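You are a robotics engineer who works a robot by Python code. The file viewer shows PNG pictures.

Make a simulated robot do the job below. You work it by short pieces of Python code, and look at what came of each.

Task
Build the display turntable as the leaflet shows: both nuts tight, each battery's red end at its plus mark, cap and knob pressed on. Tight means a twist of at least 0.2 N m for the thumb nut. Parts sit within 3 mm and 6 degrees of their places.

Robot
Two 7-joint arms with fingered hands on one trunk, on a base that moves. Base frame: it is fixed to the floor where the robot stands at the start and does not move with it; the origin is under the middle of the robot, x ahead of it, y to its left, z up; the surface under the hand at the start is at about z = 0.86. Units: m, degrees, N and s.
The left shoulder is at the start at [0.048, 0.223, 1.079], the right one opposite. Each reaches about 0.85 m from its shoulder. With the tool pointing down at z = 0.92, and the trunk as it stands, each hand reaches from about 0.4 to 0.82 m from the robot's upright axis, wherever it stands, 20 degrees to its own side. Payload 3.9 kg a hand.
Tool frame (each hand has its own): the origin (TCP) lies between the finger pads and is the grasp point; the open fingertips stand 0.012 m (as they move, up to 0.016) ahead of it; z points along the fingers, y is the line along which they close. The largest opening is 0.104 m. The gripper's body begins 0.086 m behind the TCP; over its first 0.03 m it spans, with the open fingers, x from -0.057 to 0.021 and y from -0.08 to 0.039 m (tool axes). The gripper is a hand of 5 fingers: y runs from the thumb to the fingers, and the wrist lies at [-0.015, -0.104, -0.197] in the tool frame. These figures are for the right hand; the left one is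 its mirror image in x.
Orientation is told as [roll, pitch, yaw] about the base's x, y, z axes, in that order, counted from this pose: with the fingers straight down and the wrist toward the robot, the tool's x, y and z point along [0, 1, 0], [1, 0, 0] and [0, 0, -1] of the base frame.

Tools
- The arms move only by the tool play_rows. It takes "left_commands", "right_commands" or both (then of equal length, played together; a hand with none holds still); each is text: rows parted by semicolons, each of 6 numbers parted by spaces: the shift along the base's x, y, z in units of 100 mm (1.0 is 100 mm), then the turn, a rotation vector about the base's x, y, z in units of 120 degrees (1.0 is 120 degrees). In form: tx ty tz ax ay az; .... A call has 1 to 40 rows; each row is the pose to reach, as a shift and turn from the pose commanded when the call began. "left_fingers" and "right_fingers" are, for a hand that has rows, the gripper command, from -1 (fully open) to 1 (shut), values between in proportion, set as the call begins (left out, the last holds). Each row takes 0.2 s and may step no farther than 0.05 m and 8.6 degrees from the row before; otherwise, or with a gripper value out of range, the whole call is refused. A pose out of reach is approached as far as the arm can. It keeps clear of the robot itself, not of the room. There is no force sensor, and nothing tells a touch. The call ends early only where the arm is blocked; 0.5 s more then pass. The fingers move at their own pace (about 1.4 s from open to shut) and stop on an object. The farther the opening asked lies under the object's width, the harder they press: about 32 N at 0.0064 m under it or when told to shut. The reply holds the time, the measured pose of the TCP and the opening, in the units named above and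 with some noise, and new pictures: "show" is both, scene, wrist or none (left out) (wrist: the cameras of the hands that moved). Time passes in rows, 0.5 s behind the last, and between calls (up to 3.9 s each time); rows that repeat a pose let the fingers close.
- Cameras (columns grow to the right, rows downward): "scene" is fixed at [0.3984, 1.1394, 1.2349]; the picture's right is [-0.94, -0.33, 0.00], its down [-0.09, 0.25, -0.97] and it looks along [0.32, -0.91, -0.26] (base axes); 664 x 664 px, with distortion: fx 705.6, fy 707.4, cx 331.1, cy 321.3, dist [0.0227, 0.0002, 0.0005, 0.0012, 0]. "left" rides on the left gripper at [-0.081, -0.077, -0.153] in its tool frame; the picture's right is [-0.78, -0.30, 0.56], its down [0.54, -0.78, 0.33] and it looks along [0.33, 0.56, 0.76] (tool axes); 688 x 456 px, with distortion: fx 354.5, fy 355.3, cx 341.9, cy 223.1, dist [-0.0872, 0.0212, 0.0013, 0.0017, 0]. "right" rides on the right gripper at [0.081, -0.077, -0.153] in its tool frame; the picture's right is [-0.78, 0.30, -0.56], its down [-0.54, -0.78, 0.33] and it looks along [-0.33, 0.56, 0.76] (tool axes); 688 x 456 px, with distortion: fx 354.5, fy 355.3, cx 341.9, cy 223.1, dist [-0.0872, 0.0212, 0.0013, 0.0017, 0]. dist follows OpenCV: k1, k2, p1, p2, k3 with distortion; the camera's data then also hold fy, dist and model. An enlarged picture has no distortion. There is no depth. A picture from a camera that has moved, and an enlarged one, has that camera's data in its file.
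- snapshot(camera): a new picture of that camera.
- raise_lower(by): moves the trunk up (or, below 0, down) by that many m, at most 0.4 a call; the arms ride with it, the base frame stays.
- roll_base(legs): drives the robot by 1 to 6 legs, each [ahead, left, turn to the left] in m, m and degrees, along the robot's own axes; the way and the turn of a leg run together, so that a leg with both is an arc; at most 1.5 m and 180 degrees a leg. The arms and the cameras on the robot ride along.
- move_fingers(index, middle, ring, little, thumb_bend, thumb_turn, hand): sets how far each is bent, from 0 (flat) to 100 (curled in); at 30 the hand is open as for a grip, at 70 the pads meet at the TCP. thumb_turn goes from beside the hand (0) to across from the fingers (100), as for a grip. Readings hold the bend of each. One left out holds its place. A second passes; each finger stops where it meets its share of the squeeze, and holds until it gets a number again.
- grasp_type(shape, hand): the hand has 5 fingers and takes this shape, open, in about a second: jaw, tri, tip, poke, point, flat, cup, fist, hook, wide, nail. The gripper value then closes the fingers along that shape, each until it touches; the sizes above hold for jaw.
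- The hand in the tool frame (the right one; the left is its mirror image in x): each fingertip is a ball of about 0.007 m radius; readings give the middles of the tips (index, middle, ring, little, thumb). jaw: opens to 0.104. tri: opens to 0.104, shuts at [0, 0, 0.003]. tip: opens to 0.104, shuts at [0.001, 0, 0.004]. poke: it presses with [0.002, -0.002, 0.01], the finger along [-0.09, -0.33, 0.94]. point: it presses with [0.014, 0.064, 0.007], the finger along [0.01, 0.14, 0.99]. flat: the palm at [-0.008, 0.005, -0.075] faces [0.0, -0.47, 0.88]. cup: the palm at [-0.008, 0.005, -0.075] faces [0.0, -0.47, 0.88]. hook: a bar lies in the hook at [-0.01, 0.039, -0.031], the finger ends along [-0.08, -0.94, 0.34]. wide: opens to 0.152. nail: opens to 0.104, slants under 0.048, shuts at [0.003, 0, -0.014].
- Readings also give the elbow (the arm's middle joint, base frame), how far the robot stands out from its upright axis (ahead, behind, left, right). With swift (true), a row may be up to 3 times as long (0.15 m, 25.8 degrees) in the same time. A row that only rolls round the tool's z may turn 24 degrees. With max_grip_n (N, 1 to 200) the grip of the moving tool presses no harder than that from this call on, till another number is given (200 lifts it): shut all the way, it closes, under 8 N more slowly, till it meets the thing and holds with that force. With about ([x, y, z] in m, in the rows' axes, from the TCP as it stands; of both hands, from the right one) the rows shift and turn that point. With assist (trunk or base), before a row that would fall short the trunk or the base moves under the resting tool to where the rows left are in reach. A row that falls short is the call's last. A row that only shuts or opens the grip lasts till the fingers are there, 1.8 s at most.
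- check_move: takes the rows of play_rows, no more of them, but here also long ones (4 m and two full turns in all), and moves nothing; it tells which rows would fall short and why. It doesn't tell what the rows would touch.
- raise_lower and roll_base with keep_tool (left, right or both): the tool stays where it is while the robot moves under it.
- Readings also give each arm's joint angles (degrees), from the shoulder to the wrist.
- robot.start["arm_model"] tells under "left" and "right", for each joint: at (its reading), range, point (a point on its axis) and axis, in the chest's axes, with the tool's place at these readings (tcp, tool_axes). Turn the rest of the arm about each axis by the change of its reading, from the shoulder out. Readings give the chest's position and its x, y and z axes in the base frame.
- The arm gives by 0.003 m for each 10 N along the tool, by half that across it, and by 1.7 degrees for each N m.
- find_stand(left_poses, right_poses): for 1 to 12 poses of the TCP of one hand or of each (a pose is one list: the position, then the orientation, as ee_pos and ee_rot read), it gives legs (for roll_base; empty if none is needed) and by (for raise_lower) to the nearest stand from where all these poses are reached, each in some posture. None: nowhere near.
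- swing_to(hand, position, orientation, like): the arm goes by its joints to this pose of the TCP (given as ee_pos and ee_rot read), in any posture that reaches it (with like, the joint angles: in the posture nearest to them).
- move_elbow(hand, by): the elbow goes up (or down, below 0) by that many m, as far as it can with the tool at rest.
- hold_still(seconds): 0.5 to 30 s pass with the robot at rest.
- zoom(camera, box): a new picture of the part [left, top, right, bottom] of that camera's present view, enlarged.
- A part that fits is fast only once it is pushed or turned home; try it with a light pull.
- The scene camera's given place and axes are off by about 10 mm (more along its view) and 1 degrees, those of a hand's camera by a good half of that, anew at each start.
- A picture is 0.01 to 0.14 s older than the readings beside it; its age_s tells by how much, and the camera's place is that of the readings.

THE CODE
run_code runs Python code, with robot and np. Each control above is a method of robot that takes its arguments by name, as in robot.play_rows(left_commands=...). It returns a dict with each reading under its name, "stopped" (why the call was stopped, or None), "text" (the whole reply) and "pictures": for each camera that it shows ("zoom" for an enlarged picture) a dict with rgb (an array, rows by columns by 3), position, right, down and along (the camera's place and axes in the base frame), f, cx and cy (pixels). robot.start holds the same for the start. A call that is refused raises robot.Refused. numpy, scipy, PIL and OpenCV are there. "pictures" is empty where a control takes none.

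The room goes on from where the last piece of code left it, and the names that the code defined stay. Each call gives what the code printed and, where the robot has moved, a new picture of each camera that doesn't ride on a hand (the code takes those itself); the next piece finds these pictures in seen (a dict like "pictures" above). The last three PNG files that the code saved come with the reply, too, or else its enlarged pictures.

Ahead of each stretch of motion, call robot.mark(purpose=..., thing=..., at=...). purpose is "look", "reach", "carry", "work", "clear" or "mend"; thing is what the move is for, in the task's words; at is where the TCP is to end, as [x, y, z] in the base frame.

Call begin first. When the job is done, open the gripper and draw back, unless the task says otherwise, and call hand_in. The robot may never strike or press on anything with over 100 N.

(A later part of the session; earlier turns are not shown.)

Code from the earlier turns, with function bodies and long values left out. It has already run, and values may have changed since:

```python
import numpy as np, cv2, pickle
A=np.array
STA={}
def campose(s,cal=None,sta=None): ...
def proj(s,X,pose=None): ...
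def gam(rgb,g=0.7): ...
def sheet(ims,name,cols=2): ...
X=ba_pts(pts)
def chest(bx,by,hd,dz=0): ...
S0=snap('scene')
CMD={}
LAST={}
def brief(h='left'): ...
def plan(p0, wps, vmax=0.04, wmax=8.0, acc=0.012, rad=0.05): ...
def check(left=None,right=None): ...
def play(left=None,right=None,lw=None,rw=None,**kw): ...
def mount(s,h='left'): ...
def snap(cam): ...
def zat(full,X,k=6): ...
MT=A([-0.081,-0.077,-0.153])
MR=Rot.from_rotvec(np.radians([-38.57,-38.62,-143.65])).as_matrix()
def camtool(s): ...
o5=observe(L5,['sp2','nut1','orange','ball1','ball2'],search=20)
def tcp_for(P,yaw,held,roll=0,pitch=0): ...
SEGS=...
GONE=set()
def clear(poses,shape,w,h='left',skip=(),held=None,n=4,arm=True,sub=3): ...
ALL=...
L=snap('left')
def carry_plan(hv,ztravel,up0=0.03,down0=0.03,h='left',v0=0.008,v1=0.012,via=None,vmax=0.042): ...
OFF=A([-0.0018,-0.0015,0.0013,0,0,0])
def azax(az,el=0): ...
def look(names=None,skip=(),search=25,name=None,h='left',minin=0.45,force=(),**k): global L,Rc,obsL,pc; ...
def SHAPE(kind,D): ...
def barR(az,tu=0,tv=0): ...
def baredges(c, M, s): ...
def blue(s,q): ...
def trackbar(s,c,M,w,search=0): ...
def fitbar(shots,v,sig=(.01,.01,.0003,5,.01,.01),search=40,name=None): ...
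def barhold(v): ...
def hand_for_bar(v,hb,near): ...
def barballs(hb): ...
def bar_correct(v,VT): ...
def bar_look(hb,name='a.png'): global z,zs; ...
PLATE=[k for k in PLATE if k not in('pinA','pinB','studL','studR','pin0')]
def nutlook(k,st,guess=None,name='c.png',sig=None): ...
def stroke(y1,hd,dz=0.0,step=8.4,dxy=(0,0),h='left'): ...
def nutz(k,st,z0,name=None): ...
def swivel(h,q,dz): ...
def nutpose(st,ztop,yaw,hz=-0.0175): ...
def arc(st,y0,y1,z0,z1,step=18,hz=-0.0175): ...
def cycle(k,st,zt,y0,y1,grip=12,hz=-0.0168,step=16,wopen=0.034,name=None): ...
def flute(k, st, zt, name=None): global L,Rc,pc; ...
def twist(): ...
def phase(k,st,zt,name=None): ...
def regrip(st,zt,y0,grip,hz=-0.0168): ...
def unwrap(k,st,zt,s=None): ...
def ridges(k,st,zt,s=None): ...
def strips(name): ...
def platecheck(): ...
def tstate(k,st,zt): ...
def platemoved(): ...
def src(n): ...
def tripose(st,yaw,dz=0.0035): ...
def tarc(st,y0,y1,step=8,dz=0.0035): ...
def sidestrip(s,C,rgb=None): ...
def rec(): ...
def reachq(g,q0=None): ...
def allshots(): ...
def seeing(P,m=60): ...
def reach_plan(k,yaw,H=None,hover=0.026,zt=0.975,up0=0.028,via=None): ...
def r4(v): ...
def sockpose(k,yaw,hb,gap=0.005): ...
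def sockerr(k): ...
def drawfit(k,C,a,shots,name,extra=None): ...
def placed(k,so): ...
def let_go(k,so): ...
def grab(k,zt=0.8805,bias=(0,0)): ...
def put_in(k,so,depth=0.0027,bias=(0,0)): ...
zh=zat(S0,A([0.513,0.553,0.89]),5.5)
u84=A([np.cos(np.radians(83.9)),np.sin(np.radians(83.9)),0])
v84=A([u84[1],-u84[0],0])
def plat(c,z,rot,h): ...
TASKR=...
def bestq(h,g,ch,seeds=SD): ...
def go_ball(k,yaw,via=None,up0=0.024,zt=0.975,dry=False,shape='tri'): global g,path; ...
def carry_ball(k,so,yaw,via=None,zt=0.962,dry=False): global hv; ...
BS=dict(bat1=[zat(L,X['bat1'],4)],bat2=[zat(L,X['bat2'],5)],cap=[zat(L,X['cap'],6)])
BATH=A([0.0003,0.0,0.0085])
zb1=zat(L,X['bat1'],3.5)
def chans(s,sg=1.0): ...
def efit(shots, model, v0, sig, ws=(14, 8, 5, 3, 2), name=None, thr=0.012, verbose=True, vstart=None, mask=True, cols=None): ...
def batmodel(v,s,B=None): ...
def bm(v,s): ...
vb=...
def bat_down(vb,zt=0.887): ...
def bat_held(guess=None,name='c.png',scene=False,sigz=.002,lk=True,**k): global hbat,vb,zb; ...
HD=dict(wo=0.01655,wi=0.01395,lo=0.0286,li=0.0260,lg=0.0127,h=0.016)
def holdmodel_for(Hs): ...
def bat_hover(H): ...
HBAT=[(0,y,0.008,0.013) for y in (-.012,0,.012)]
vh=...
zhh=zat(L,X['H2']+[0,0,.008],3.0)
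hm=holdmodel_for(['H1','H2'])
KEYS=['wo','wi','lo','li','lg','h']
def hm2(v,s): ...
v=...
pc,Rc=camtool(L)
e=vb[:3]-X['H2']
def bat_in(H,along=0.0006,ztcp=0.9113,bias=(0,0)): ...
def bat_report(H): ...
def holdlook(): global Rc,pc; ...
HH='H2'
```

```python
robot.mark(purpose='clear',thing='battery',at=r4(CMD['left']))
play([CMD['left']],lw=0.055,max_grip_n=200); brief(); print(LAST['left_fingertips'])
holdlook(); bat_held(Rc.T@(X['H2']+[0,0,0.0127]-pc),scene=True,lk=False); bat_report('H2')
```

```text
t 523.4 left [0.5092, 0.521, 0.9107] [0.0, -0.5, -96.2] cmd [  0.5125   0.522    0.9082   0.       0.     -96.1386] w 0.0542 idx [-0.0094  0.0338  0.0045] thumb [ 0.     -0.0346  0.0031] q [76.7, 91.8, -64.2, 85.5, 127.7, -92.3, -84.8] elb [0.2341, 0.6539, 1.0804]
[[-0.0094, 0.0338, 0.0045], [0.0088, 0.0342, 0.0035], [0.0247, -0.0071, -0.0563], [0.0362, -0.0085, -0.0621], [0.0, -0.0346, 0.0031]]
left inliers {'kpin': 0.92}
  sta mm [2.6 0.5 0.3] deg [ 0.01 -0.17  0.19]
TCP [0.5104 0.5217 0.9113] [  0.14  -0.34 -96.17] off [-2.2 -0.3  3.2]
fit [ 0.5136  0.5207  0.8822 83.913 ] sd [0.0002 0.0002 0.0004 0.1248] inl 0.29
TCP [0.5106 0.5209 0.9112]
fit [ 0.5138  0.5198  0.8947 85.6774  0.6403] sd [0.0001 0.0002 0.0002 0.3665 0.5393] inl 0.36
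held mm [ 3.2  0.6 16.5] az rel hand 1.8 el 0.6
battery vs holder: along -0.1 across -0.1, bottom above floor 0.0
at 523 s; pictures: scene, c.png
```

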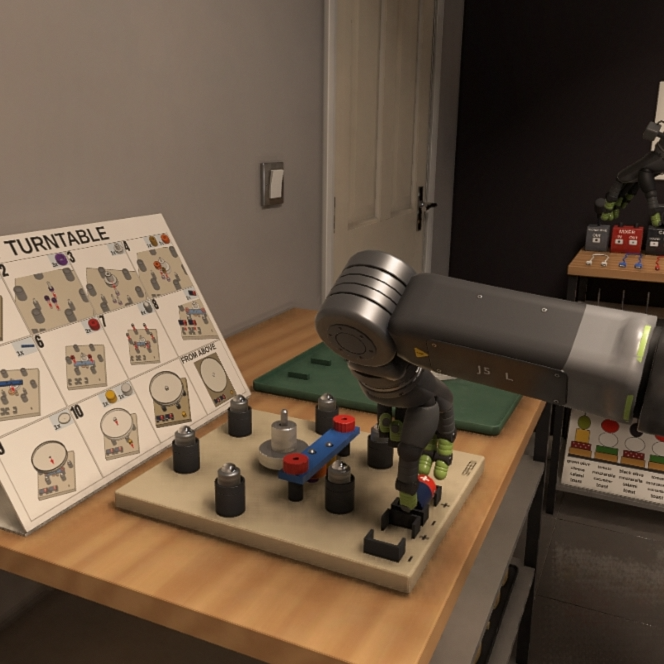

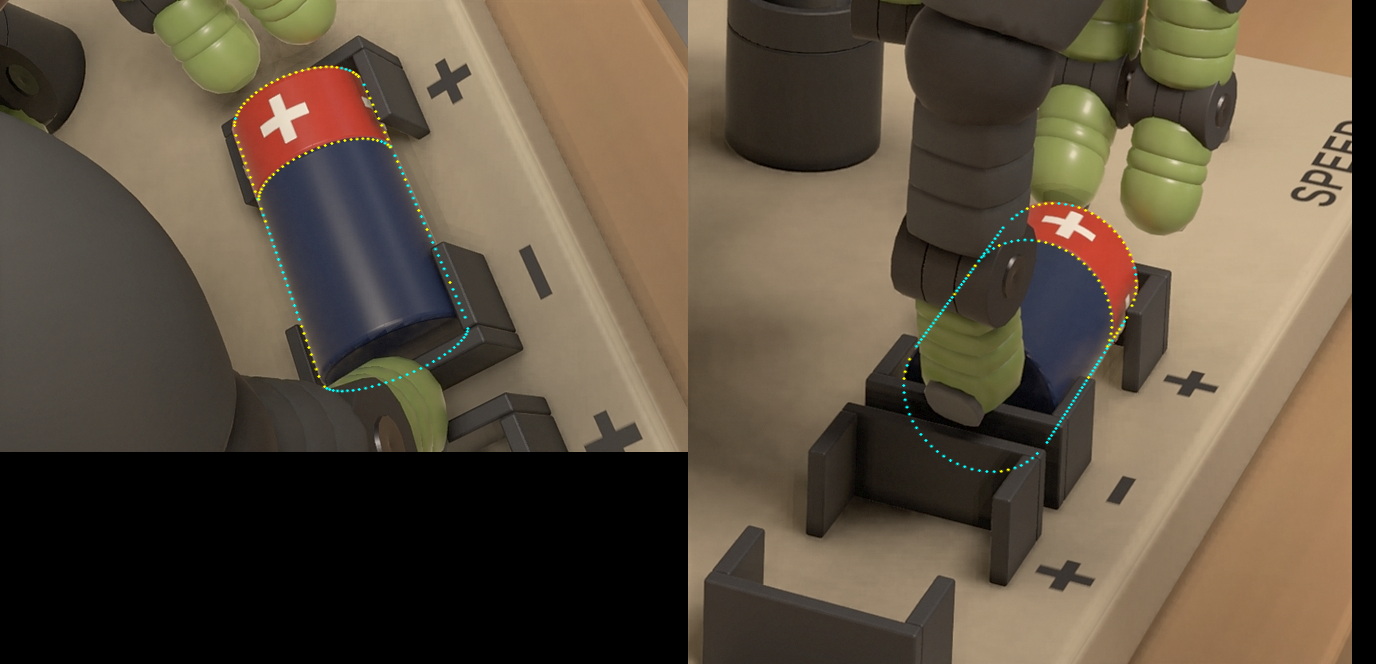

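```python
X['bat1']=X['H2']+[0,0,0.0127]; SEGS['bat1']=(tuple((X['H2']+.012*u84)[:2]),tuple((X['H2']-.012*u84)[:2]),.013,.9075); GONE.discard('bat1')
g=tcp_for(X['bat2']-OFF[:3],-96,BATH); hv=g+[0,0,0.026,0,0,0]
path=carry_plan(hv,0.95,up0=0.024,down0=0.016,v0=0.016,v1=0.014)
m=clear(path[1:],'tri',0.058); t=check(np.r_[path,[g]]); print(t,len(path))
if m>0.003 and 'every row is in reach' in t:
    robot.mark(purpose='reach',thing='battery',at=r4(g))
    play(path,lw=0.059); brief()
    look(); bat_held(Rc.T@(X['bat2']-pc),lk=False)
    BS['cap2']=[zat(L,X['cap'],6)]; BS['knob2']=[zat(L,X['knob'],6)]; sheet([gam(BS['cap2'][0]['rgb']),gam(BS['knob2'][0]['rgb'])],'b.png')
```

```text
ik err 0.0 mm; joint margins [75. 30. 71. 33. 38. 19. 92.] end q [ 92.   7. -76.  79.  89. -65. -11.] elbow z min 1.049
clear mm: bat2 11.5@18, bat1 17.2@0, holders 26.5@0, floor 34.1@18
every row is in reach 20
t 527.9 left [0.4738, -0.1256, 0.9126] [0.2, -0.2, -95.8] cmd [  0.4756  -0.1229   0.9107   0.       0.     -96.    ] w 0.0574 idx [-0.0085  0.0357  0.0036] thumb [ 0.0005 -0.0362  0.0034] q [91.7, 7.5, -75.7, 80.4, 87.8, -65.2, -10.1] elb [0.4586, 0.2769, 1.0483]
TCP [ 0.4749 -0.1248  0.9122] [  0.23  -0.22 -95.81] off [-0.7 -1.9  1.5]
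fit [ 0.4746 -0.1241  0.8772 83.8063 -1.2991] sd [0.0002 0.0003 0.0006 0.4299 0.6777] inl 0.71
held mm [-0.5 -0.8 35.1] az rel hand -0.4 el -1.3
at 528 s; pictures: scene, c.png, b.png
```

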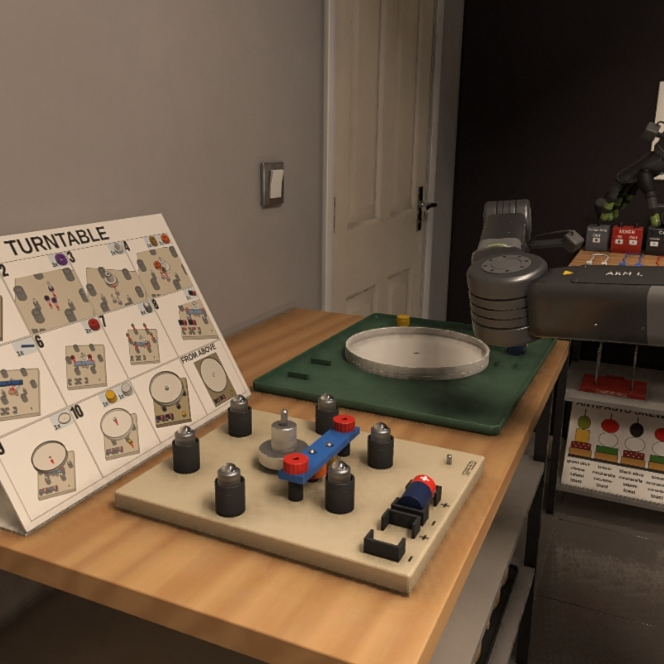

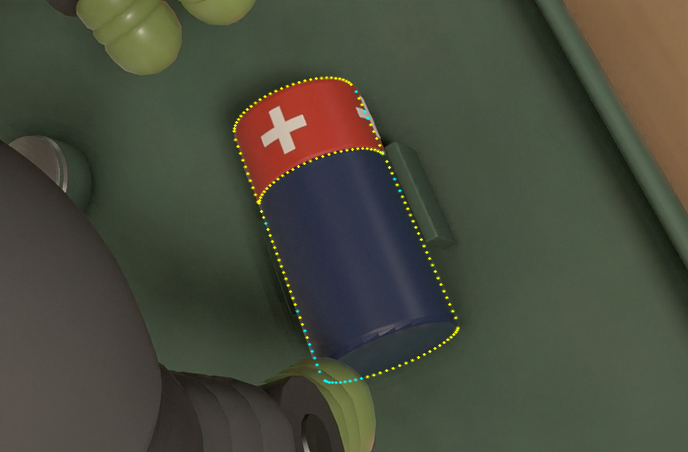

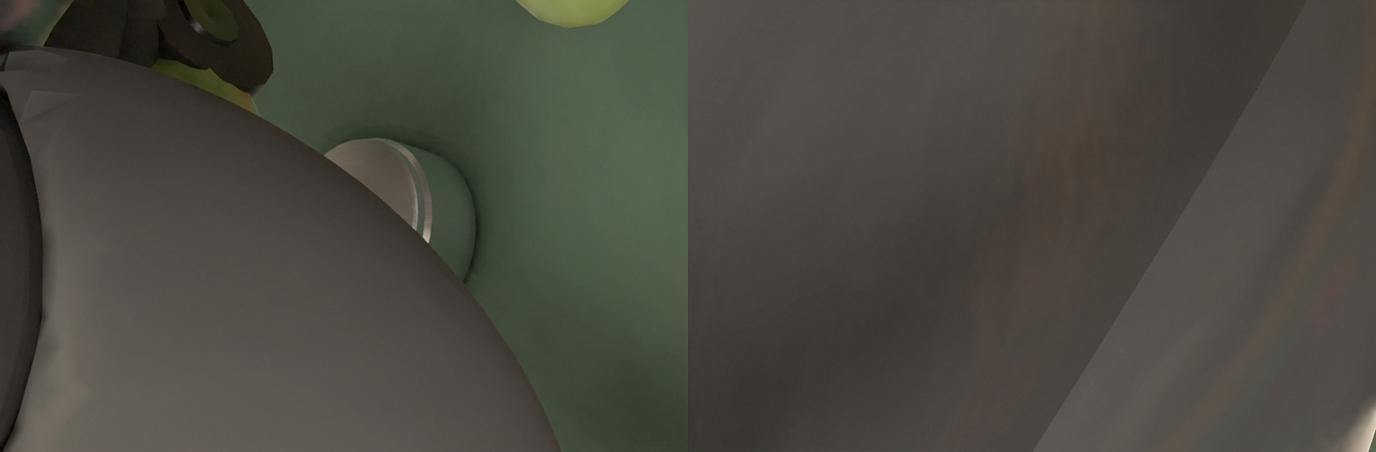

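```python
vb[0]+=0.0013; bat_down(vb,zt=0.8858); play([CMD['left']],lw=0,max_grip_n=8); brief(); print(LAST['left_fingertips']); bat_held()
if 0.041<LAST['left_gripper_width']<0.047 and abs(hbat[0])<0.003:
    hbat=hbat+[0.0008,0.0003,0.0012]
    hv=bat_hover('H1'); path=carry_plan(hv,0.952,up0=0.022,down0=0.014,v0=0.012,v1=0.010)
    m=clear(path[1:],'tri',0.045,skip=('bat2','holders'),held=HBAT); t=check(path); print(t,len(path))
    if 'every row is in reach' in t and m>0.003:
        robot.mark(purpose='carry',thing='battery',at=r4(hv-[0,0,0.012,0,0,0]))
        play(path); GONE.add('bat2'); brief(); print(LAST['left_fingertips'])
        HH='H1'; holdlook(); bat_held(hbat,scene=True,lk=False); bat_report('H1')
```

```text
correction [  0.6   0.4 -26.4] -0.4
t 531.5 left [0.4749, -0.1226, 0.8862] [0.2, -0.3, -96.3] cmd [  0.4763  -0.1224   0.8843   0.       0.     -96.3846] w 0.0447 idx [-0.0086  0.0292  0.004 ] thumb [ 0.0002 -0.0297  0.003 ] q [89.7, 8.1, -77.8, 80.7, 87.1, -62.7, -11.4] elb [0.4582, 0.2786, 1.0376]
[[-0.0086, 0.0292, 0.004], [0.0086, 0.0287, 0.0038], [0.0251, -0.0071, -0.0606], [0.0348, -0.0069, -0.0671], [0.0002, -0.0297, 0.003]]
TCP [ 0.4743 -0.1248  0.8856] [  0.34  -0.22 -96.26] off [-2.  -2.4  1.3]
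fit [ 0.4732 -0.1237  0.8789 83.6405  0.3005] sd [0.0003 0.0005 0.0007 0.5375 1.1117] inl 0.52
held mm [-1.2 -1.   6.7] az rel hand -0.1 el 0.3
ik err 0.0 mm; joint margins [76. 32. 71. 34. 38. 10. 78.] end q [  77.   88.  -61.   68.  124. -103.  -94.] elbow z min 1.051
clear mm: bat1 11.6@20, floor 18.9@20, ball5 28.7@20, so_ln 37.7@20
every row is in reach 22
t 537.0 left [0.5204, 0.5855, 0.9266] [0.2, -0.3, -96.4] cmd [  0.5231   0.5869   0.9218   0.       0.     -96.1   ] w 0.0443 idx [-0.0086  0.0292  0.004 ] thumb [ 0.0002 -0.0297  0.003 ] q [72.9, 88.8, -55.4, 69.9, 124.0, -103.3, -93.0] elb [0.2477, 0.6473, 1.0755]
[[-0.0086, 0.0292, 0.004], [0.0086, 0.0287, 0.0038], [0.0247, -0.0045, -0.065], [0.0377, -0.0053, -0.071], [0.0002, -0.0297, 0.003]]
left inliers {'kpin': 0.88}
  sta mm [ 0.9  0.9 -0.8] deg [ 0.13 -0.05  0.1 ]
TCP [0.5223 0.5855 0.9244] [  0.31  -0.12 -96.21] off [-0.8 -1.4  2.6]
fit [ 0.5137  0.5192  0.8819 83.9106] sd [0.0002 0.0002 0.0004 0.1389] inl 0.27
TCP [0.5224 0.5862 0.9245]
fit [ 0.5223  0.5865  0.9159 83.6511  1.027 ] sd [0.0001 0.0002 0.0002 0.3455 0.4768] inl 0.44
held mm [-0.2 -0.3  8.6] az rel hand -0.1 el 1.0
battery vs holder: along 1.0 across 1.3, bottom above floor 21.2
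at 537 s; pictures: scene, c.png
```

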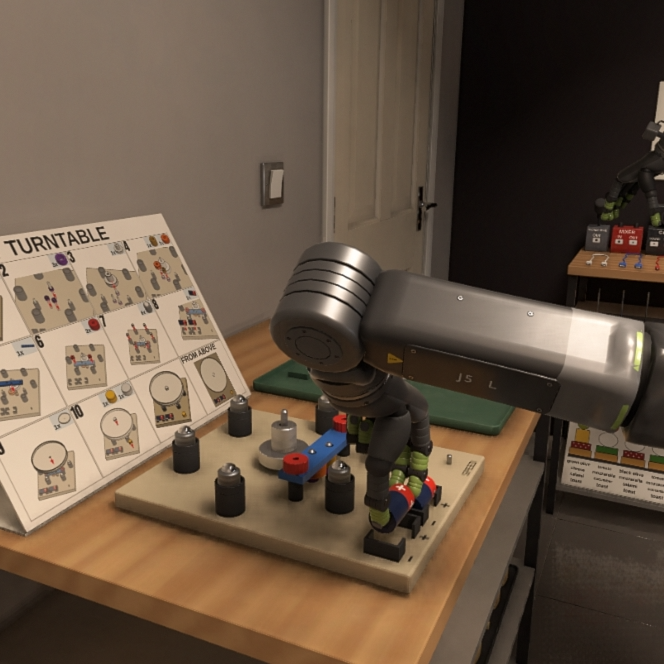

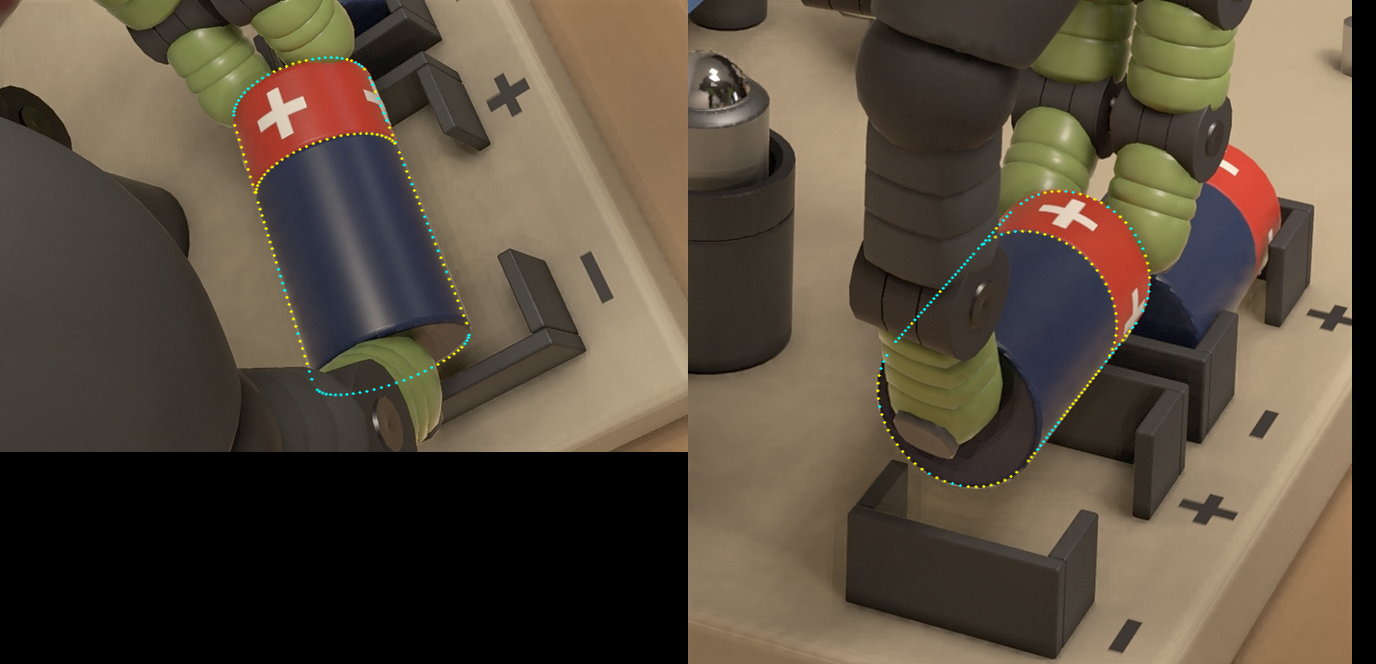

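```python
bat_in('H1',along=0.0005,ztcp=0.9108,bias=(0.0007,0)); holdlook(); bat_held(hbat,scene=True,lk=False); bat_report('H1')
```

```text
move [-0.7 -0.3] -13.7 0.2
t 538.3 left [0.5196, 0.5856, 0.912] [0.3, -0.4, -95.8] cmd [  0.5224   0.5866   0.9081   0.       0.     -95.8511] w 0.0413 idx [-0.0089  0.0271  0.0042] thumb [-0.0017 -0.0273  0.0017] q [70.9, 89.7, -56.8, 70.9, 125.3, -100.4, -94.1] elb [0.2458, 0.6484, 1.077]
[[-0.0089, 0.0271, 0.0042], [0.0093, 0.0263, 0.0032], [0.0262, -0.0047, -0.066], [0.0377, -0.0053, -0.071], [-0.0017, -0.0273, 0.0017]]
left inliers {'kpin': 0.88}
  sta mm [ 1.4  0.4 -0.1] deg [ 0.04 -0.08  0.13]
TCP [0.5212 0.5856 0.9106] [  0.4   -0.28 -95.69] off [-1.2 -1.   2.5]
fit [ 0.5135  0.5206  0.8821 83.957 ] sd [0.0002 0.0002 0.0004 0.1359] inl 0.26
TCP [0.5216 0.585  0.9105]
fit [ 0.5216  0.5847  0.8996 82.741   1.8176] sd [0.0001 0.0002 0.0002 0.3823 0.6655] inl 0.38
held mm [-0.1  0.2 10.9] az rel hand -1.6 el 1.8
battery vs holder: along -0.9 across 0.8, bottom above floor 4.9
at 538 s; pictures: scene, c.png
```

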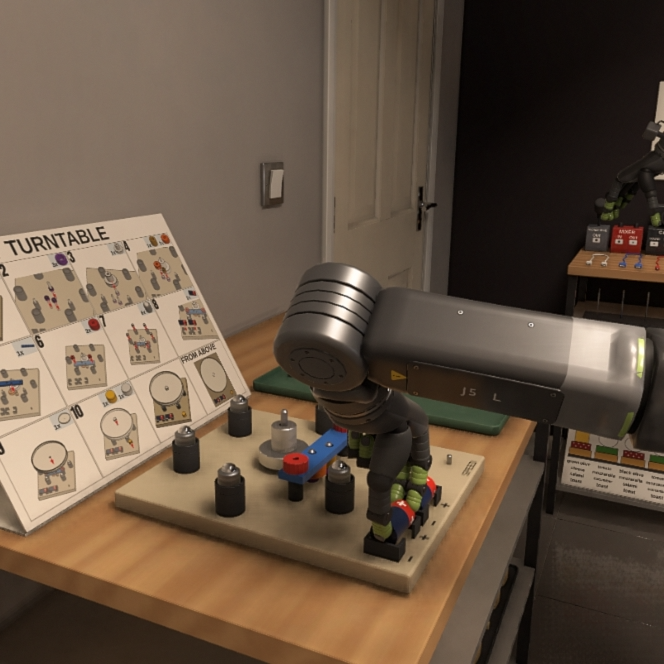

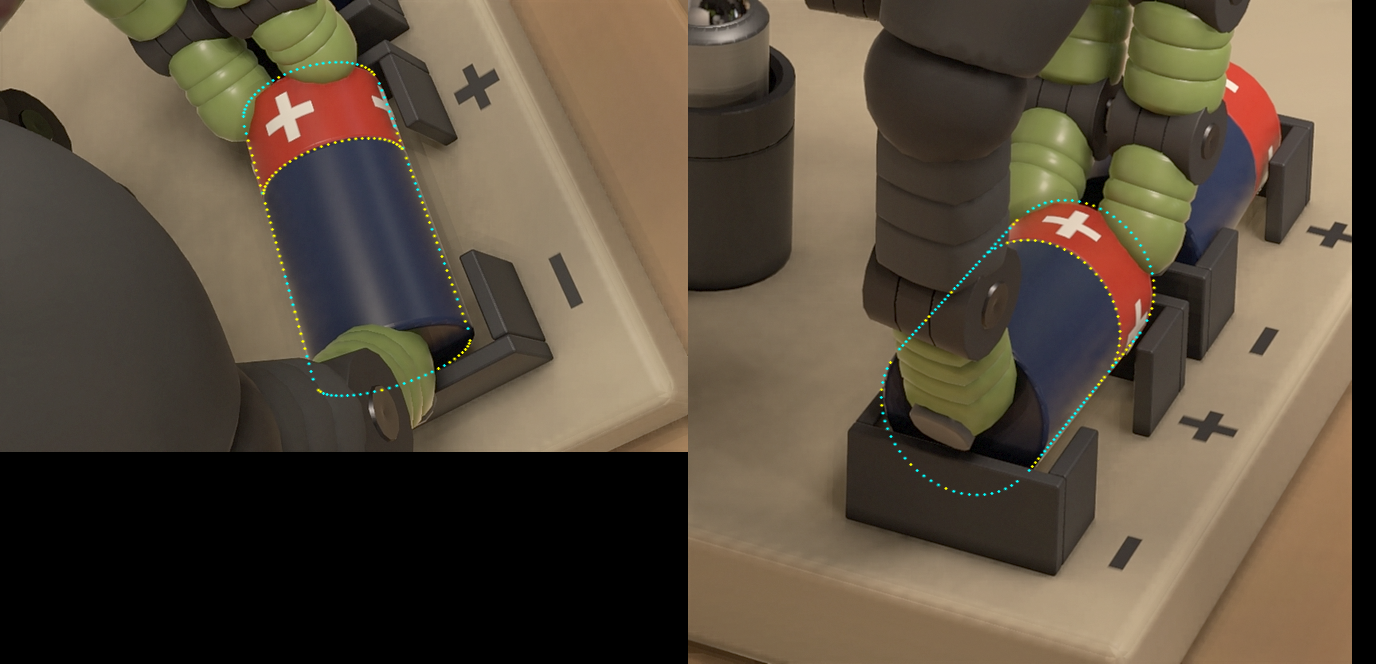

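```python
robot.mark(purpose='clear',thing='battery',at=r4(CMD['left']))
play([CMD['left']],lw=0.054,max_grip_n=200); brief(); print(LAST['left_fingertips'])
holdlook(); bat_held(Rc.T@(X['H1']+[0,0,0.0127]-pc),scene=True,lk=False); bat_report('H1')
```

```text
t 539.9 left [0.5195, 0.5855, 0.9124] [0.3, -0.4, -95.8] cmd [  0.5224   0.5866   0.9081   0.       0.     -95.8511] w 0.0533 idx [-0.0093  0.0343  0.0039] thumb [-0.0005 -0.035   0.0029] q [71.0, 89.7, -56.8, 70.9, 125.3, -100.5, -94.1] elb [0.2458, 0.6484, 1.077]
[[-0.0093, 0.0343, 0.0039], [0.009, 0.0341, 0.0041], [0.0251, -0.0072, -0.0556], [0.0357, -0.0075, -0.0617], [-0.0005, -0.035, 0.0029]]
left inliers {'kpin': 0.88}
  sta mm [ 1.3  0.4 -0.1] deg [ 0.03 -0.08  0.13]
TCP [0.5211 0.5855 0.9109] [  0.4   -0.27 -95.69] off [-1.3 -1.1  2.8]
fit [ 0.5134  0.5205  0.8821 83.9432] sd [0.0002 0.0002 0.0004 0.1439] inl 0.23
TCP [0.5215 0.5849 0.9108]
fit [ 0.521   0.585   0.8944 83.9298 -2.0346] sd [0.0001 0.0002 0.0002 0.3734 0.4924] inl 0.43
held mm [-0.6 -0.2 16.5] az rel hand -0.4 el -2.0
battery vs holder: along -0.6 across 0.2, bottom above floor -0.3
at 540 s; pictures: scene, c.png
```

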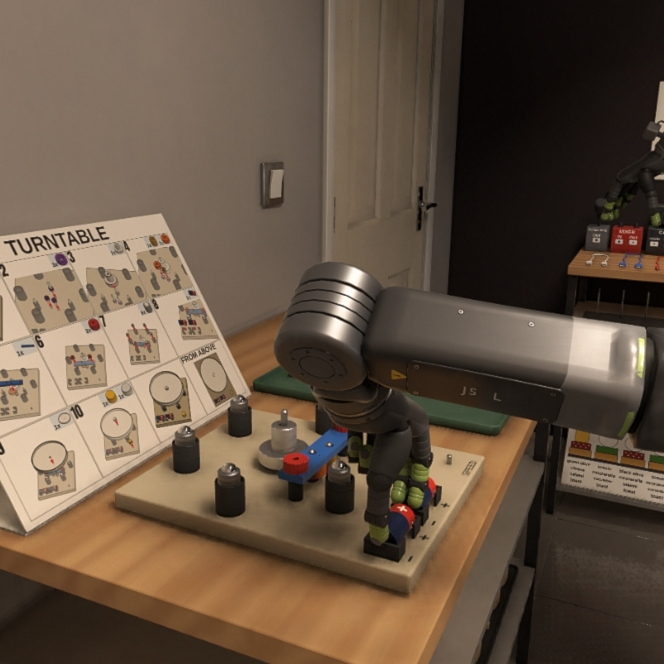

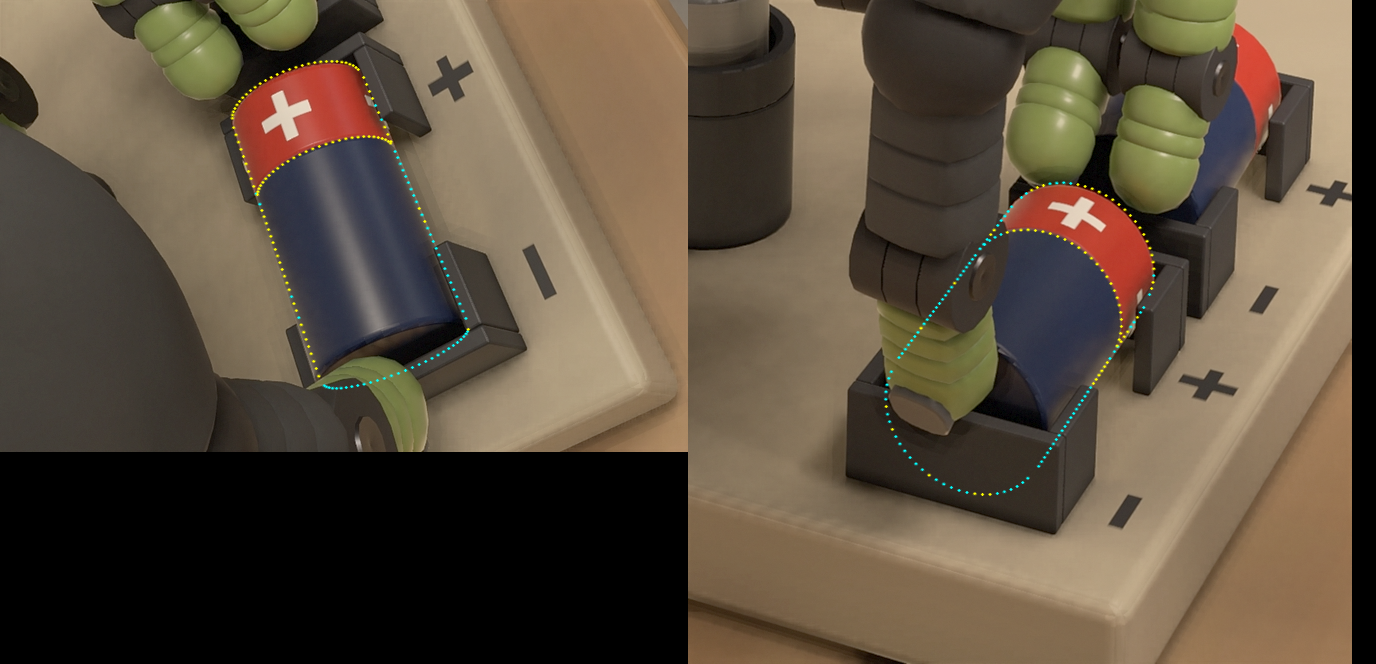

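```python
X['bat2']=X['H1']+[0,0,0.0127]; SEGS['bat2']=(tuple((X['H1']+.012*u84)[:2]),tuple((X['H1']-.012*u84)[:2]),.013,.9075); GONE.discard('bat2')
AS=allshots(); Pc=X['platter']
rows=[]
for nm,s in AS:
    th=np.radians(np.arange(0,360,3)); P=Pc+np.c_[0.124*np.cos(th),0.124*np.sin(th),0*th+0.013]; c,R=campose(s); Y=(P-c)@R; H,W=s['rgb'].shape[:2]
    with np.errstate(all='ignore'): uv=proj(s,P)
    ok=(Y[:,2]>.05)&(np.hypot(Y[:,0],Y[:,1])/Y[:,2]<1.3)&(uv[:,0]>0)&(uv[:,0]<W)&(uv[:,1]>0)&(uv[:,1]<H)
    if ok.sum()>5: rows.append((round(float(s['f']/np.median(Y[ok,2])/1000),1),int(ok.sum()),nm,s['cam'],[round(float(x),2) for x in c],s))
rows.sort(key=lambda r:-r[0]*r[1]**.5)
for r in rows[:14]: print(r[:5])
sheet([gam(r[5]['rgb']) for r in rows[:4]],'a.png')
```

```text
(3.3, 79, 'ALL[18]', 'scene', [0.38, 1.15, 1.24])
(3.4, 73, "ZS['hub']", 'scene', [0.38, 1.15, 1.24])
(3.4, 73, 'ALL[17]', 'scene', [0.38, 1.15, 1.24])
(3.3, 75, "ZS['knob']", 'scene', [0.38, 1.15, 1.24])
(3.4, 67, 'ALL[27]', 'scene', [0.38, 1.15, 1.24])
(3.2, 68, "ZS['platter']", 'scene', [0.38, 1.15, 1.24])
(3.2, 68, 'ALL[24]', 'scene', [0.38, 1.15, 1.24])
(3.5, 53, "ZS['cap']", 'scene', [0.38, 1.15, 1.24])
(3.5, 53, 'ALL[19]', 'scene', [0.38, 1.15, 1.24])
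(7.5, 11, 'o3[1]', 'left', [0.74, 0.25, 1.05])
(7.5, 11, 'o5[0]', 'left', [0.74, 0.26, 1.03])
(3.7, 43, 'ALL[29]', 'scene', [0.38, 1.15, 1.24])
(7.0, 12, 'o6[0]', 'left', [0.74, 0.27, 1.06])
(7.3, 11, 'o4[1]', 'left', [0.74, 0.26, 1.04])
at 540 s; pictures: a.png
```

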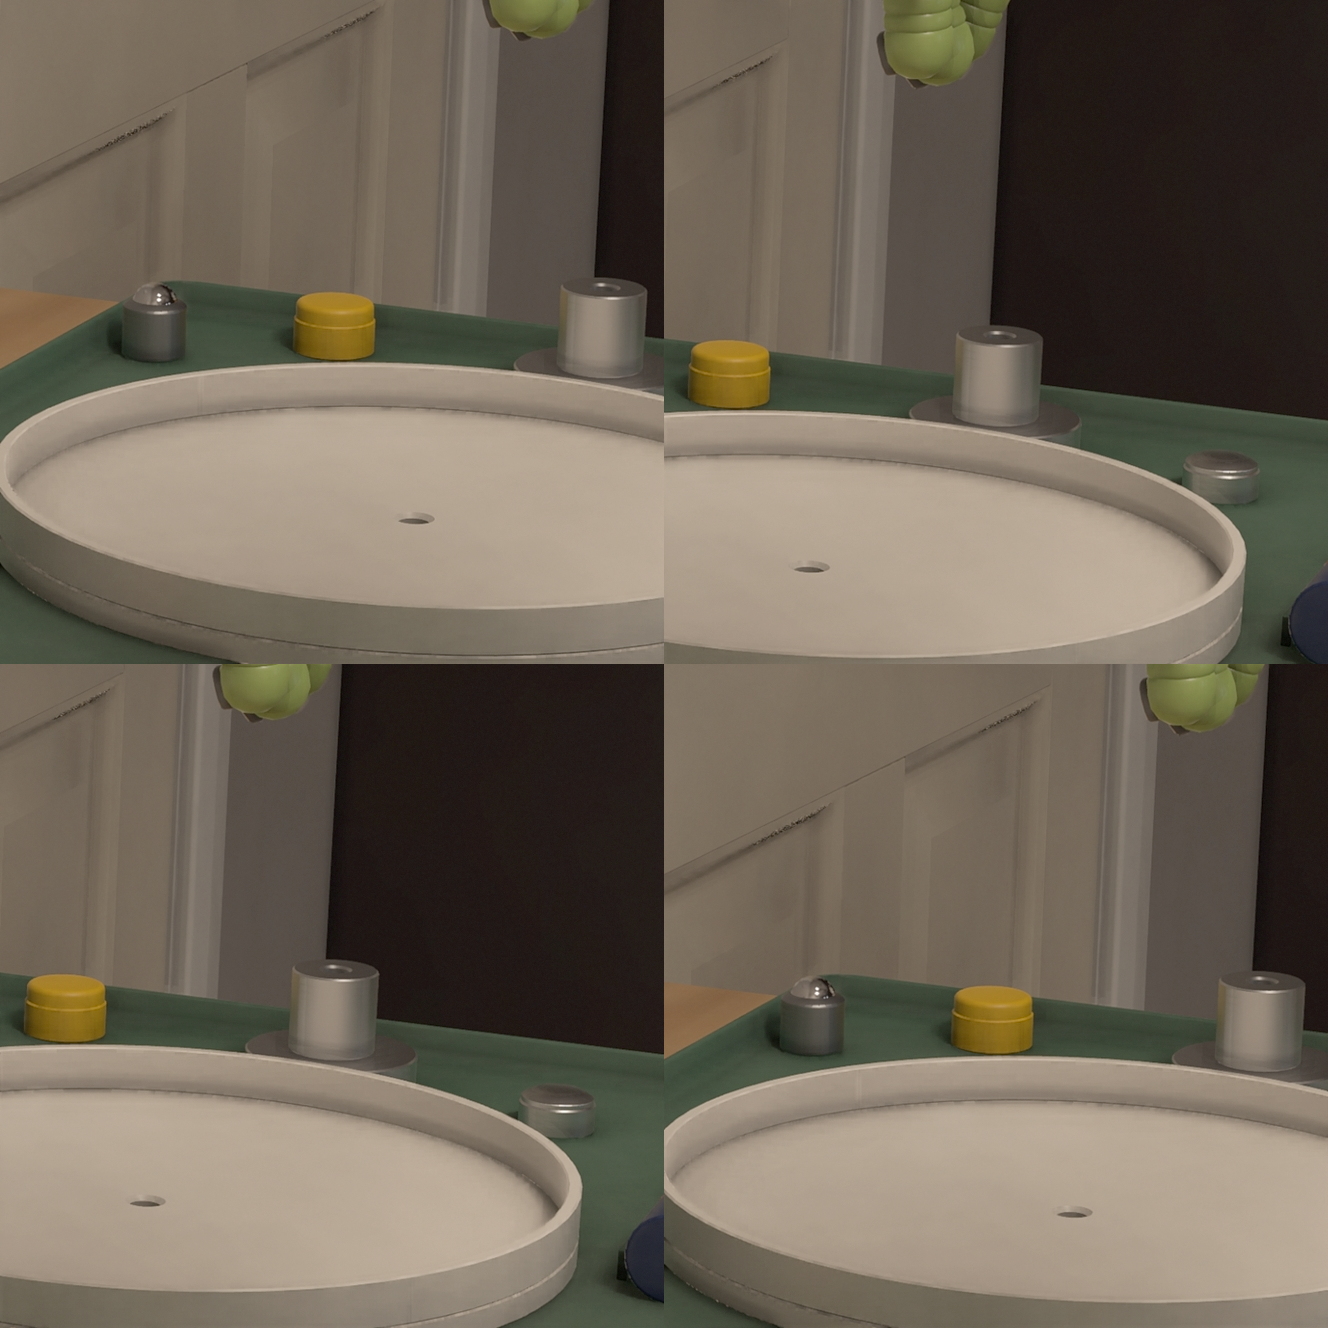

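```python
code='''
PL=dict(ro=0.1255,ri=0.1215,h=0.0135,t=0.0072,hr=0.005)
def tiltax(tx,ty): a=A([np.sin(np.radians(tx)),np.sin(np.radians(ty)),0]); a[2]=np.sqrt(1-a@a); return a
def platmodel(v,s,D=None,parts='OIBFH',n=240):
    D=PL if D is None else D; c=A(v[:3]); a=tiltax(v[3],v[4]); e1=np.cross([0,1,0],a); e1/=np.linalg.norm(e1); e2=np.cross(a,e1); cam=campose(s)[0]; out=[]
    key=(s['sta'],s['cam'],id(s))
    if key not in PLC: d=cam-c; PLC[key]=(np.arctan2(d@e2,d@e1),np.hypot(d@e1,d@e2))
    a0,dist=PLC[key]
    def ring(r,z,t0,t1,k): t=a0+np.linspace(t0,t1,k); N=np.cos(t)[:,None]*e1+np.sin(t)[:,None]*e2; return c+N*r+a*z,N
    tv=np.arccos(min(0.125/max(dist,1e-6),1))
    if 'O' in parts: P,N=ring(D['ro']-.0002,D['h']-.0001,0,2*np.pi,n); out.append((P,P+N*.001,'lum',1))
    if 'I' in parts: P,N=ring(D['ri']+.0002,D['h']-.0001,tv+.15,2*np.pi-tv-.15,int(n*.6)); out.append((P,P-N*.001,'lum',1,0.7))
    if 'B' in parts and tv>.3: P,N=ring(D['ro']-.0002,-D['t']+.0002,-tv*.9,tv*.9,int(n*.35)); out.append((P,P+N*.001,'lum',1))
    if 'F' in parts: P,N=ring(D['ri'],0,tv+.45,2*np.pi-tv-.45,int(n*.5)); out.append((P,P-N*.001,'lum',0,0.5))
    if 'H' in parts: P,N=ring(D['hr'],0,0,2*np.pi,24); out.append((P,P+N*.001,'lum',-1))
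    return out
PLC={}
'''
open('lib13.py','w').write(code); exec(code)
def pm(v,s): return platmodel(v,s,dict(ro=v[5],ri=v[6],h=v[7],t=v[8],hr=.005))
shots=[ALL[18]['s'],ALL[27]['s'],ALL[24]['s'],o5[0]['s'],ALL[65]['s'],zb1]
with np.errstate(all='ignore'):
    vp=efit(shots[:5],pm,[*X['platter'],0,0,.1255,.1215,.0135,.0072],[.002,.002,.0005,.01,.01,.002,.002,.002,.001],ws=(8,5,3,2),name='a.png',mask=False,cols=2)
```

```text
fit [ 0.6387 -0.0258  0.8723  0.0017  0.0016  0.1257  0.1203  0.0138  0.0073] sd [0.0002 0.0005 0.0002 0.0096 0.0098 0.0001 0.0002 0.0001 0.0001] inl 0.38
at 540 s; pictures: a.png
```

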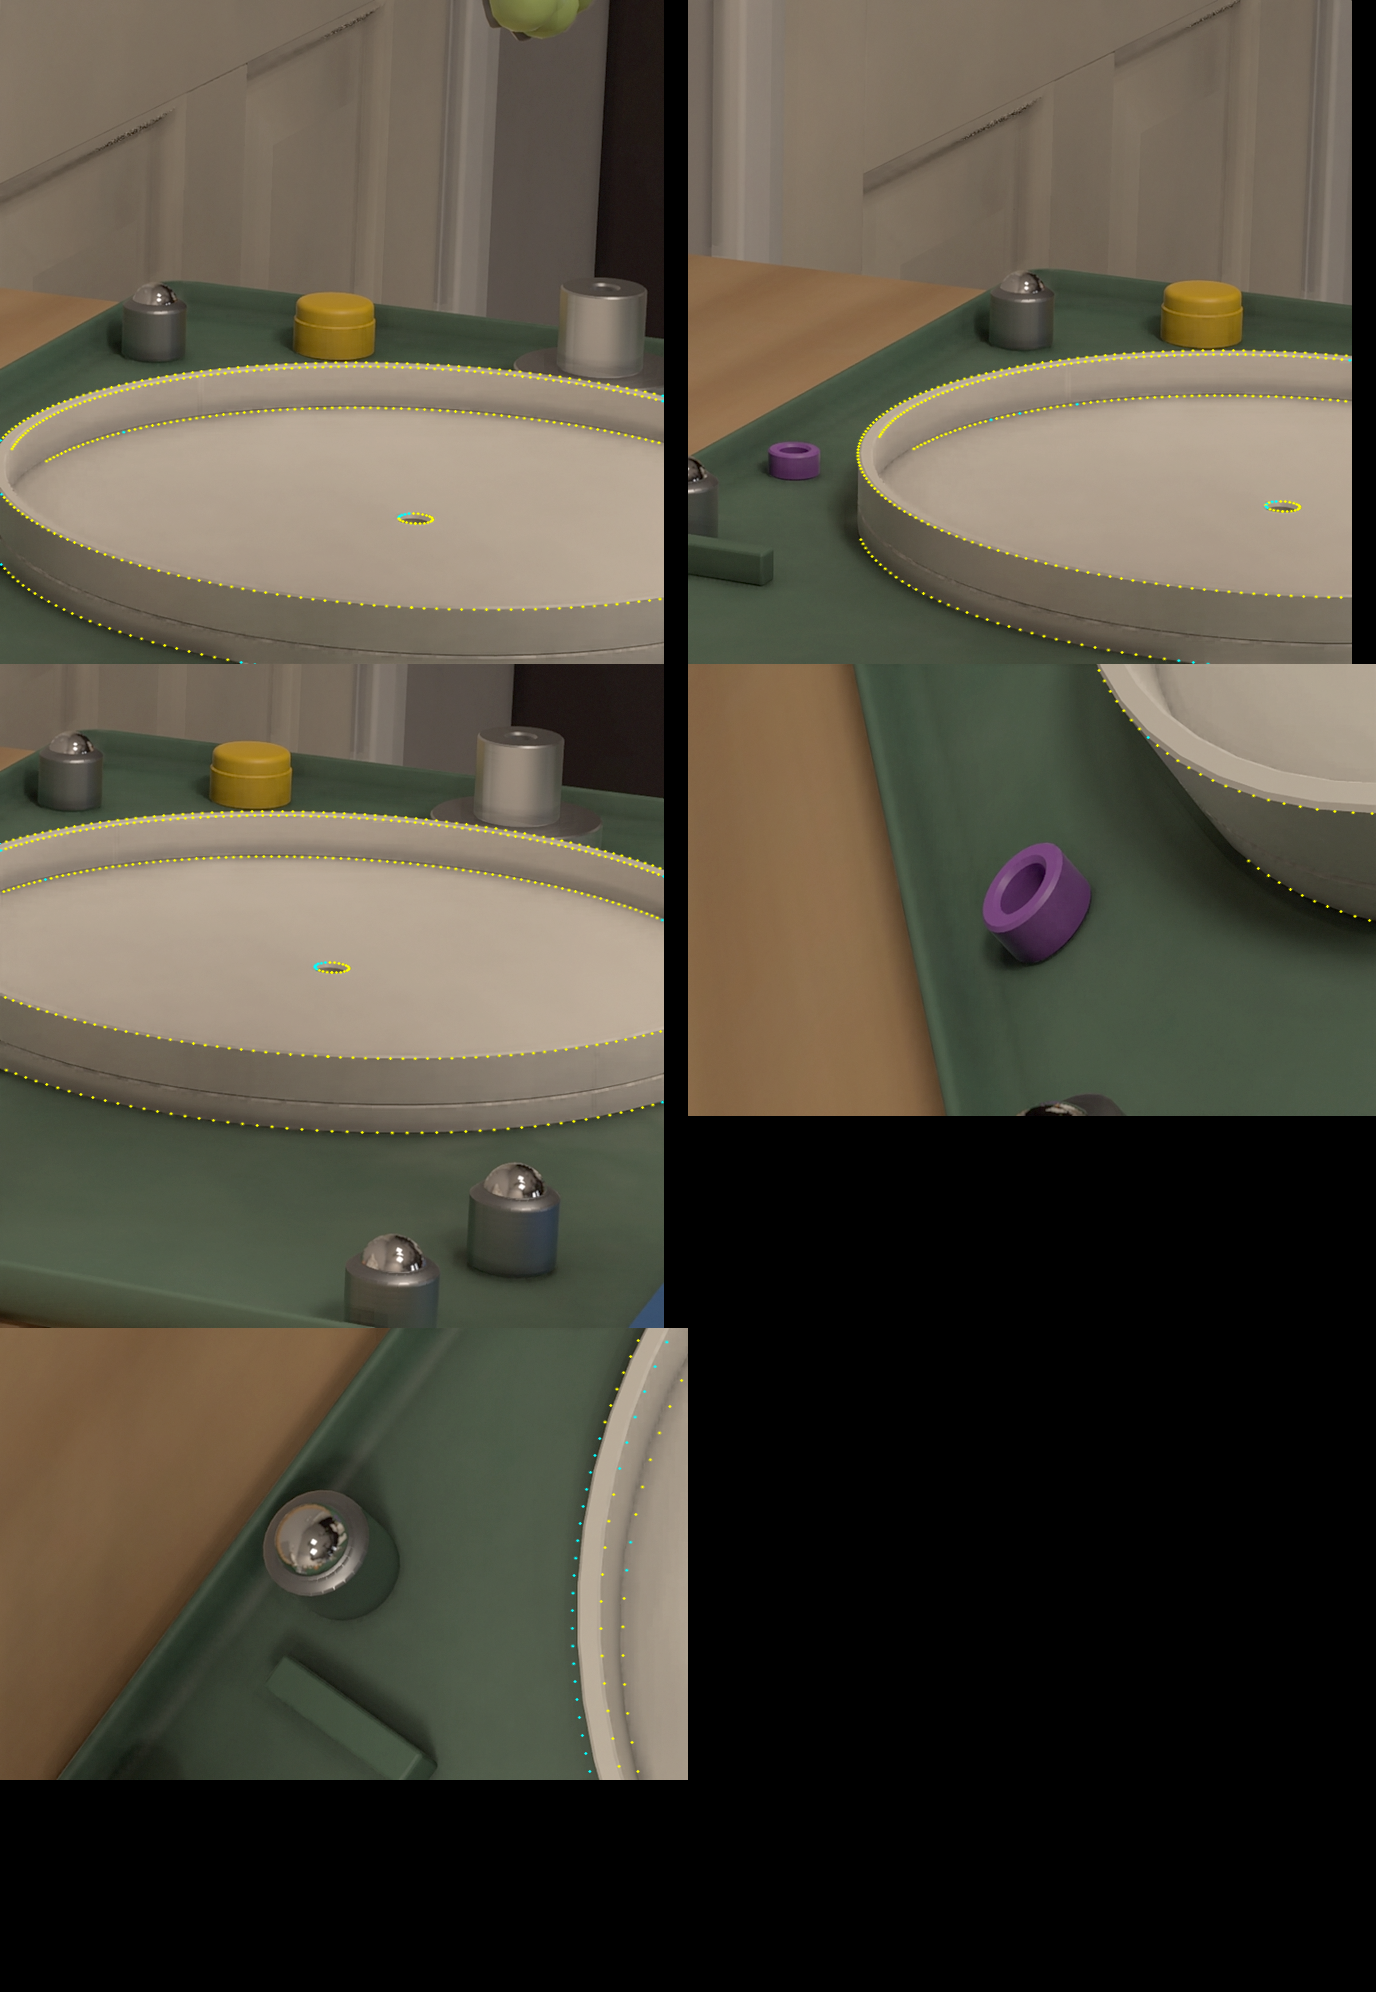

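```python
PL.update(ro=0.1256,ri=0.1205,h=0.0137,t=0.0073); X['platter']=A([0.6387,-0.0260,0.8721]); RP=0.123
SD2=[[77,65,-60,76,114,-88,-71],[88,56,-57,66,110,-98,-67],[62,135,-69,126,91,-37,26],[90,20,-70,80,90,-65,-10]]
res=[]
for bx,by,hd in [(x,y,h) for x in (0.12,0.14) for y in (0.20,0.24,0.28) for h in (-5,0,5,10)]:
    ch=chest(bx,by,hd); o={}
    for nm,c,z in (('pick',X['platter'],.884),('place',X['pin0'],.975)):
        sc={rot:min(bestq(h,plat(c,z,rot,h),ch,SD2[:2]+SD2[3:])[0] for h in ('left','right')) for rot in ((-20,-10,0) if nm=='pick' else (0,10,20))}
        b=max(sc,key=sc.get); o[nm]=(round(sc[b]),b)
    for k in ('cap','knob','pin0','kpin'):
        sc={y:bestq('right',np.r_[TASKR[k][:5],y],ch,SD2)[0] for y in (30,55,80)}; b=max(sc,key=sc.get); o[k]=(round(sc[b]),b)
    res.append((min(v[0] for v in o.values()),bx,by,hd,o))
for r in sorted(res,key=lambda r:-r[0])[:10]: print(r)
print(MT,MR); print(mount(snap('right'),'right'))
```

```text
(17, 0.14, 0.24, 5, {'pick': (18, 0), 'place': (20, 10), 'cap': (39, 55), 'knob': (50, 30), 'pin0': (17, 55), 'kpin': (35, 80)})
(17, 0.14, 0.28, 0, {'pick': (17, 0), 'place': (23, 10), 'cap': (42, 55), 'knob': (45, 30), 'pin0': (17, 55), 'kpin': (35, 80)})
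(16, 0.14, 0.2, 10, {'pick': (18, 0), 'place': (19, 20), 'cap': (37, 80), 'knob': (56, 30), 'pin0': (16, 55), 'kpin': (33, 80)})
(15, 0.12, 0.24, 5, {'pick': (16, 0), 'place': (19, 10), 'cap': (42, 55), 'knob': (49, 30), 'pin0': (15, 55), 'kpin': (35, 80)})
(15, 0.12, 0.28, 0, {'pick': (15, 0), 'place': (21, 10), 'cap': (43, 55), 'knob': (44, 30), 'pin0': (15, 55), 'kpin': (36, 80)})
(14, 0.12, 0.2, 10, {'pick': (15, 0), 'place': (14, 10), 'cap': (38, 80), 'knob': (54, 30), 'pin0': (14, 55), 'kpin': (34, 80)})
(11, 0.14, 0.24, 10, {'pick': (11, 0), 'place': (26, 20), 'cap': (37, 55), 'knob': (54, 30), 'pin0': (24, 55), 'kpin': (33, 80)})
(11, 0.14, 0.28, 5, {'pick': (11, 0), 'place': (24, 20), 'cap': (39, 55), 'knob': (47, 30), 'pin0': (24, 55), 'kpin': (31, 80)})
(10, 0.14, 0.28, -5, {'pick': (21, -10), 'place': (17, 0), 'cap': (47, 55), 'knob': (43, 30), 'pin0': (10, 55), 'kpin': (30, 80)})
(9, 0.14, 0.24, 0, {'pick': (21, 0), 'place': (18, 10), 'cap': (42, 55), 'knob': (48, 30), 'pin0': (9, 55), 'kpin': (29, 80)})
[-0.081 -0.077 -0.153] [[-0.7768  0.5342  0.3334]
 [-0.295  -0.7765  0.5568]
 [ 0.5564  0.3342  0.7608]]
(array([ 0.0812, -0.0773, -0.1528]), array([-38.6014,  38.6314, 143.5507]))
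at 540 s; pictures: none, as the robot has not moved
```

```python
X['platter_r']=X['platter'].copy()
gl=plat(X['platter'],0.930,0,'left'); gl[:3]-=OFF[:3]
path=carry_plan(gl,0.975,up0=0.026,down0=0.02,v0=0.016,v1=0.014)
m=clear(path[1:],'tri',0.054); t=check(path); print(t,len(path))
if m>0.003 and 'every row is in reach' in t:
    robot.mark(purpose='reach',thing='platter',at=r4(gl-[0,0,.045,0,0,0]))
    play(path[:3]); play(path[3:],lw=0.030); brief()
zA=zat(S0,X['hub']-[0,0,.02],3.2); zB=zat(S0,A([0.52,0.55,0.895]),6)
sheet([gam(zA['rgb']),gam(zB['rgb'])],'a.png')
```

```text
ik err 0.0 mm; joint margins [79. 54. 85. 58. 42.  8. 82.] end q [ 88.  31. -62.  70.  97. -79. -39.] elbow z min 1.035
clear mm: bat2 19.7@0, bat1 21.6@0, holders 28.7@0, ball6 32.9@5
every row is in reach 17
t 545.1 left [0.6395, 0.0984, 0.9315] [0.1, -0.2, -90.1] cmd [  0.6405   0.0985   0.9287   0.       0.     -90.    ] w 0.0293 idx [-0.009   0.0214  0.0039] thumb [ 0.0004 -0.0232  0.0026] q [87.6, 31.8, -61.1, 72.4, 96.6, -79.6, -37.4] elb [0.455, 0.4173, 1.0355]
at 545 s; pictures: scene, a.png
```

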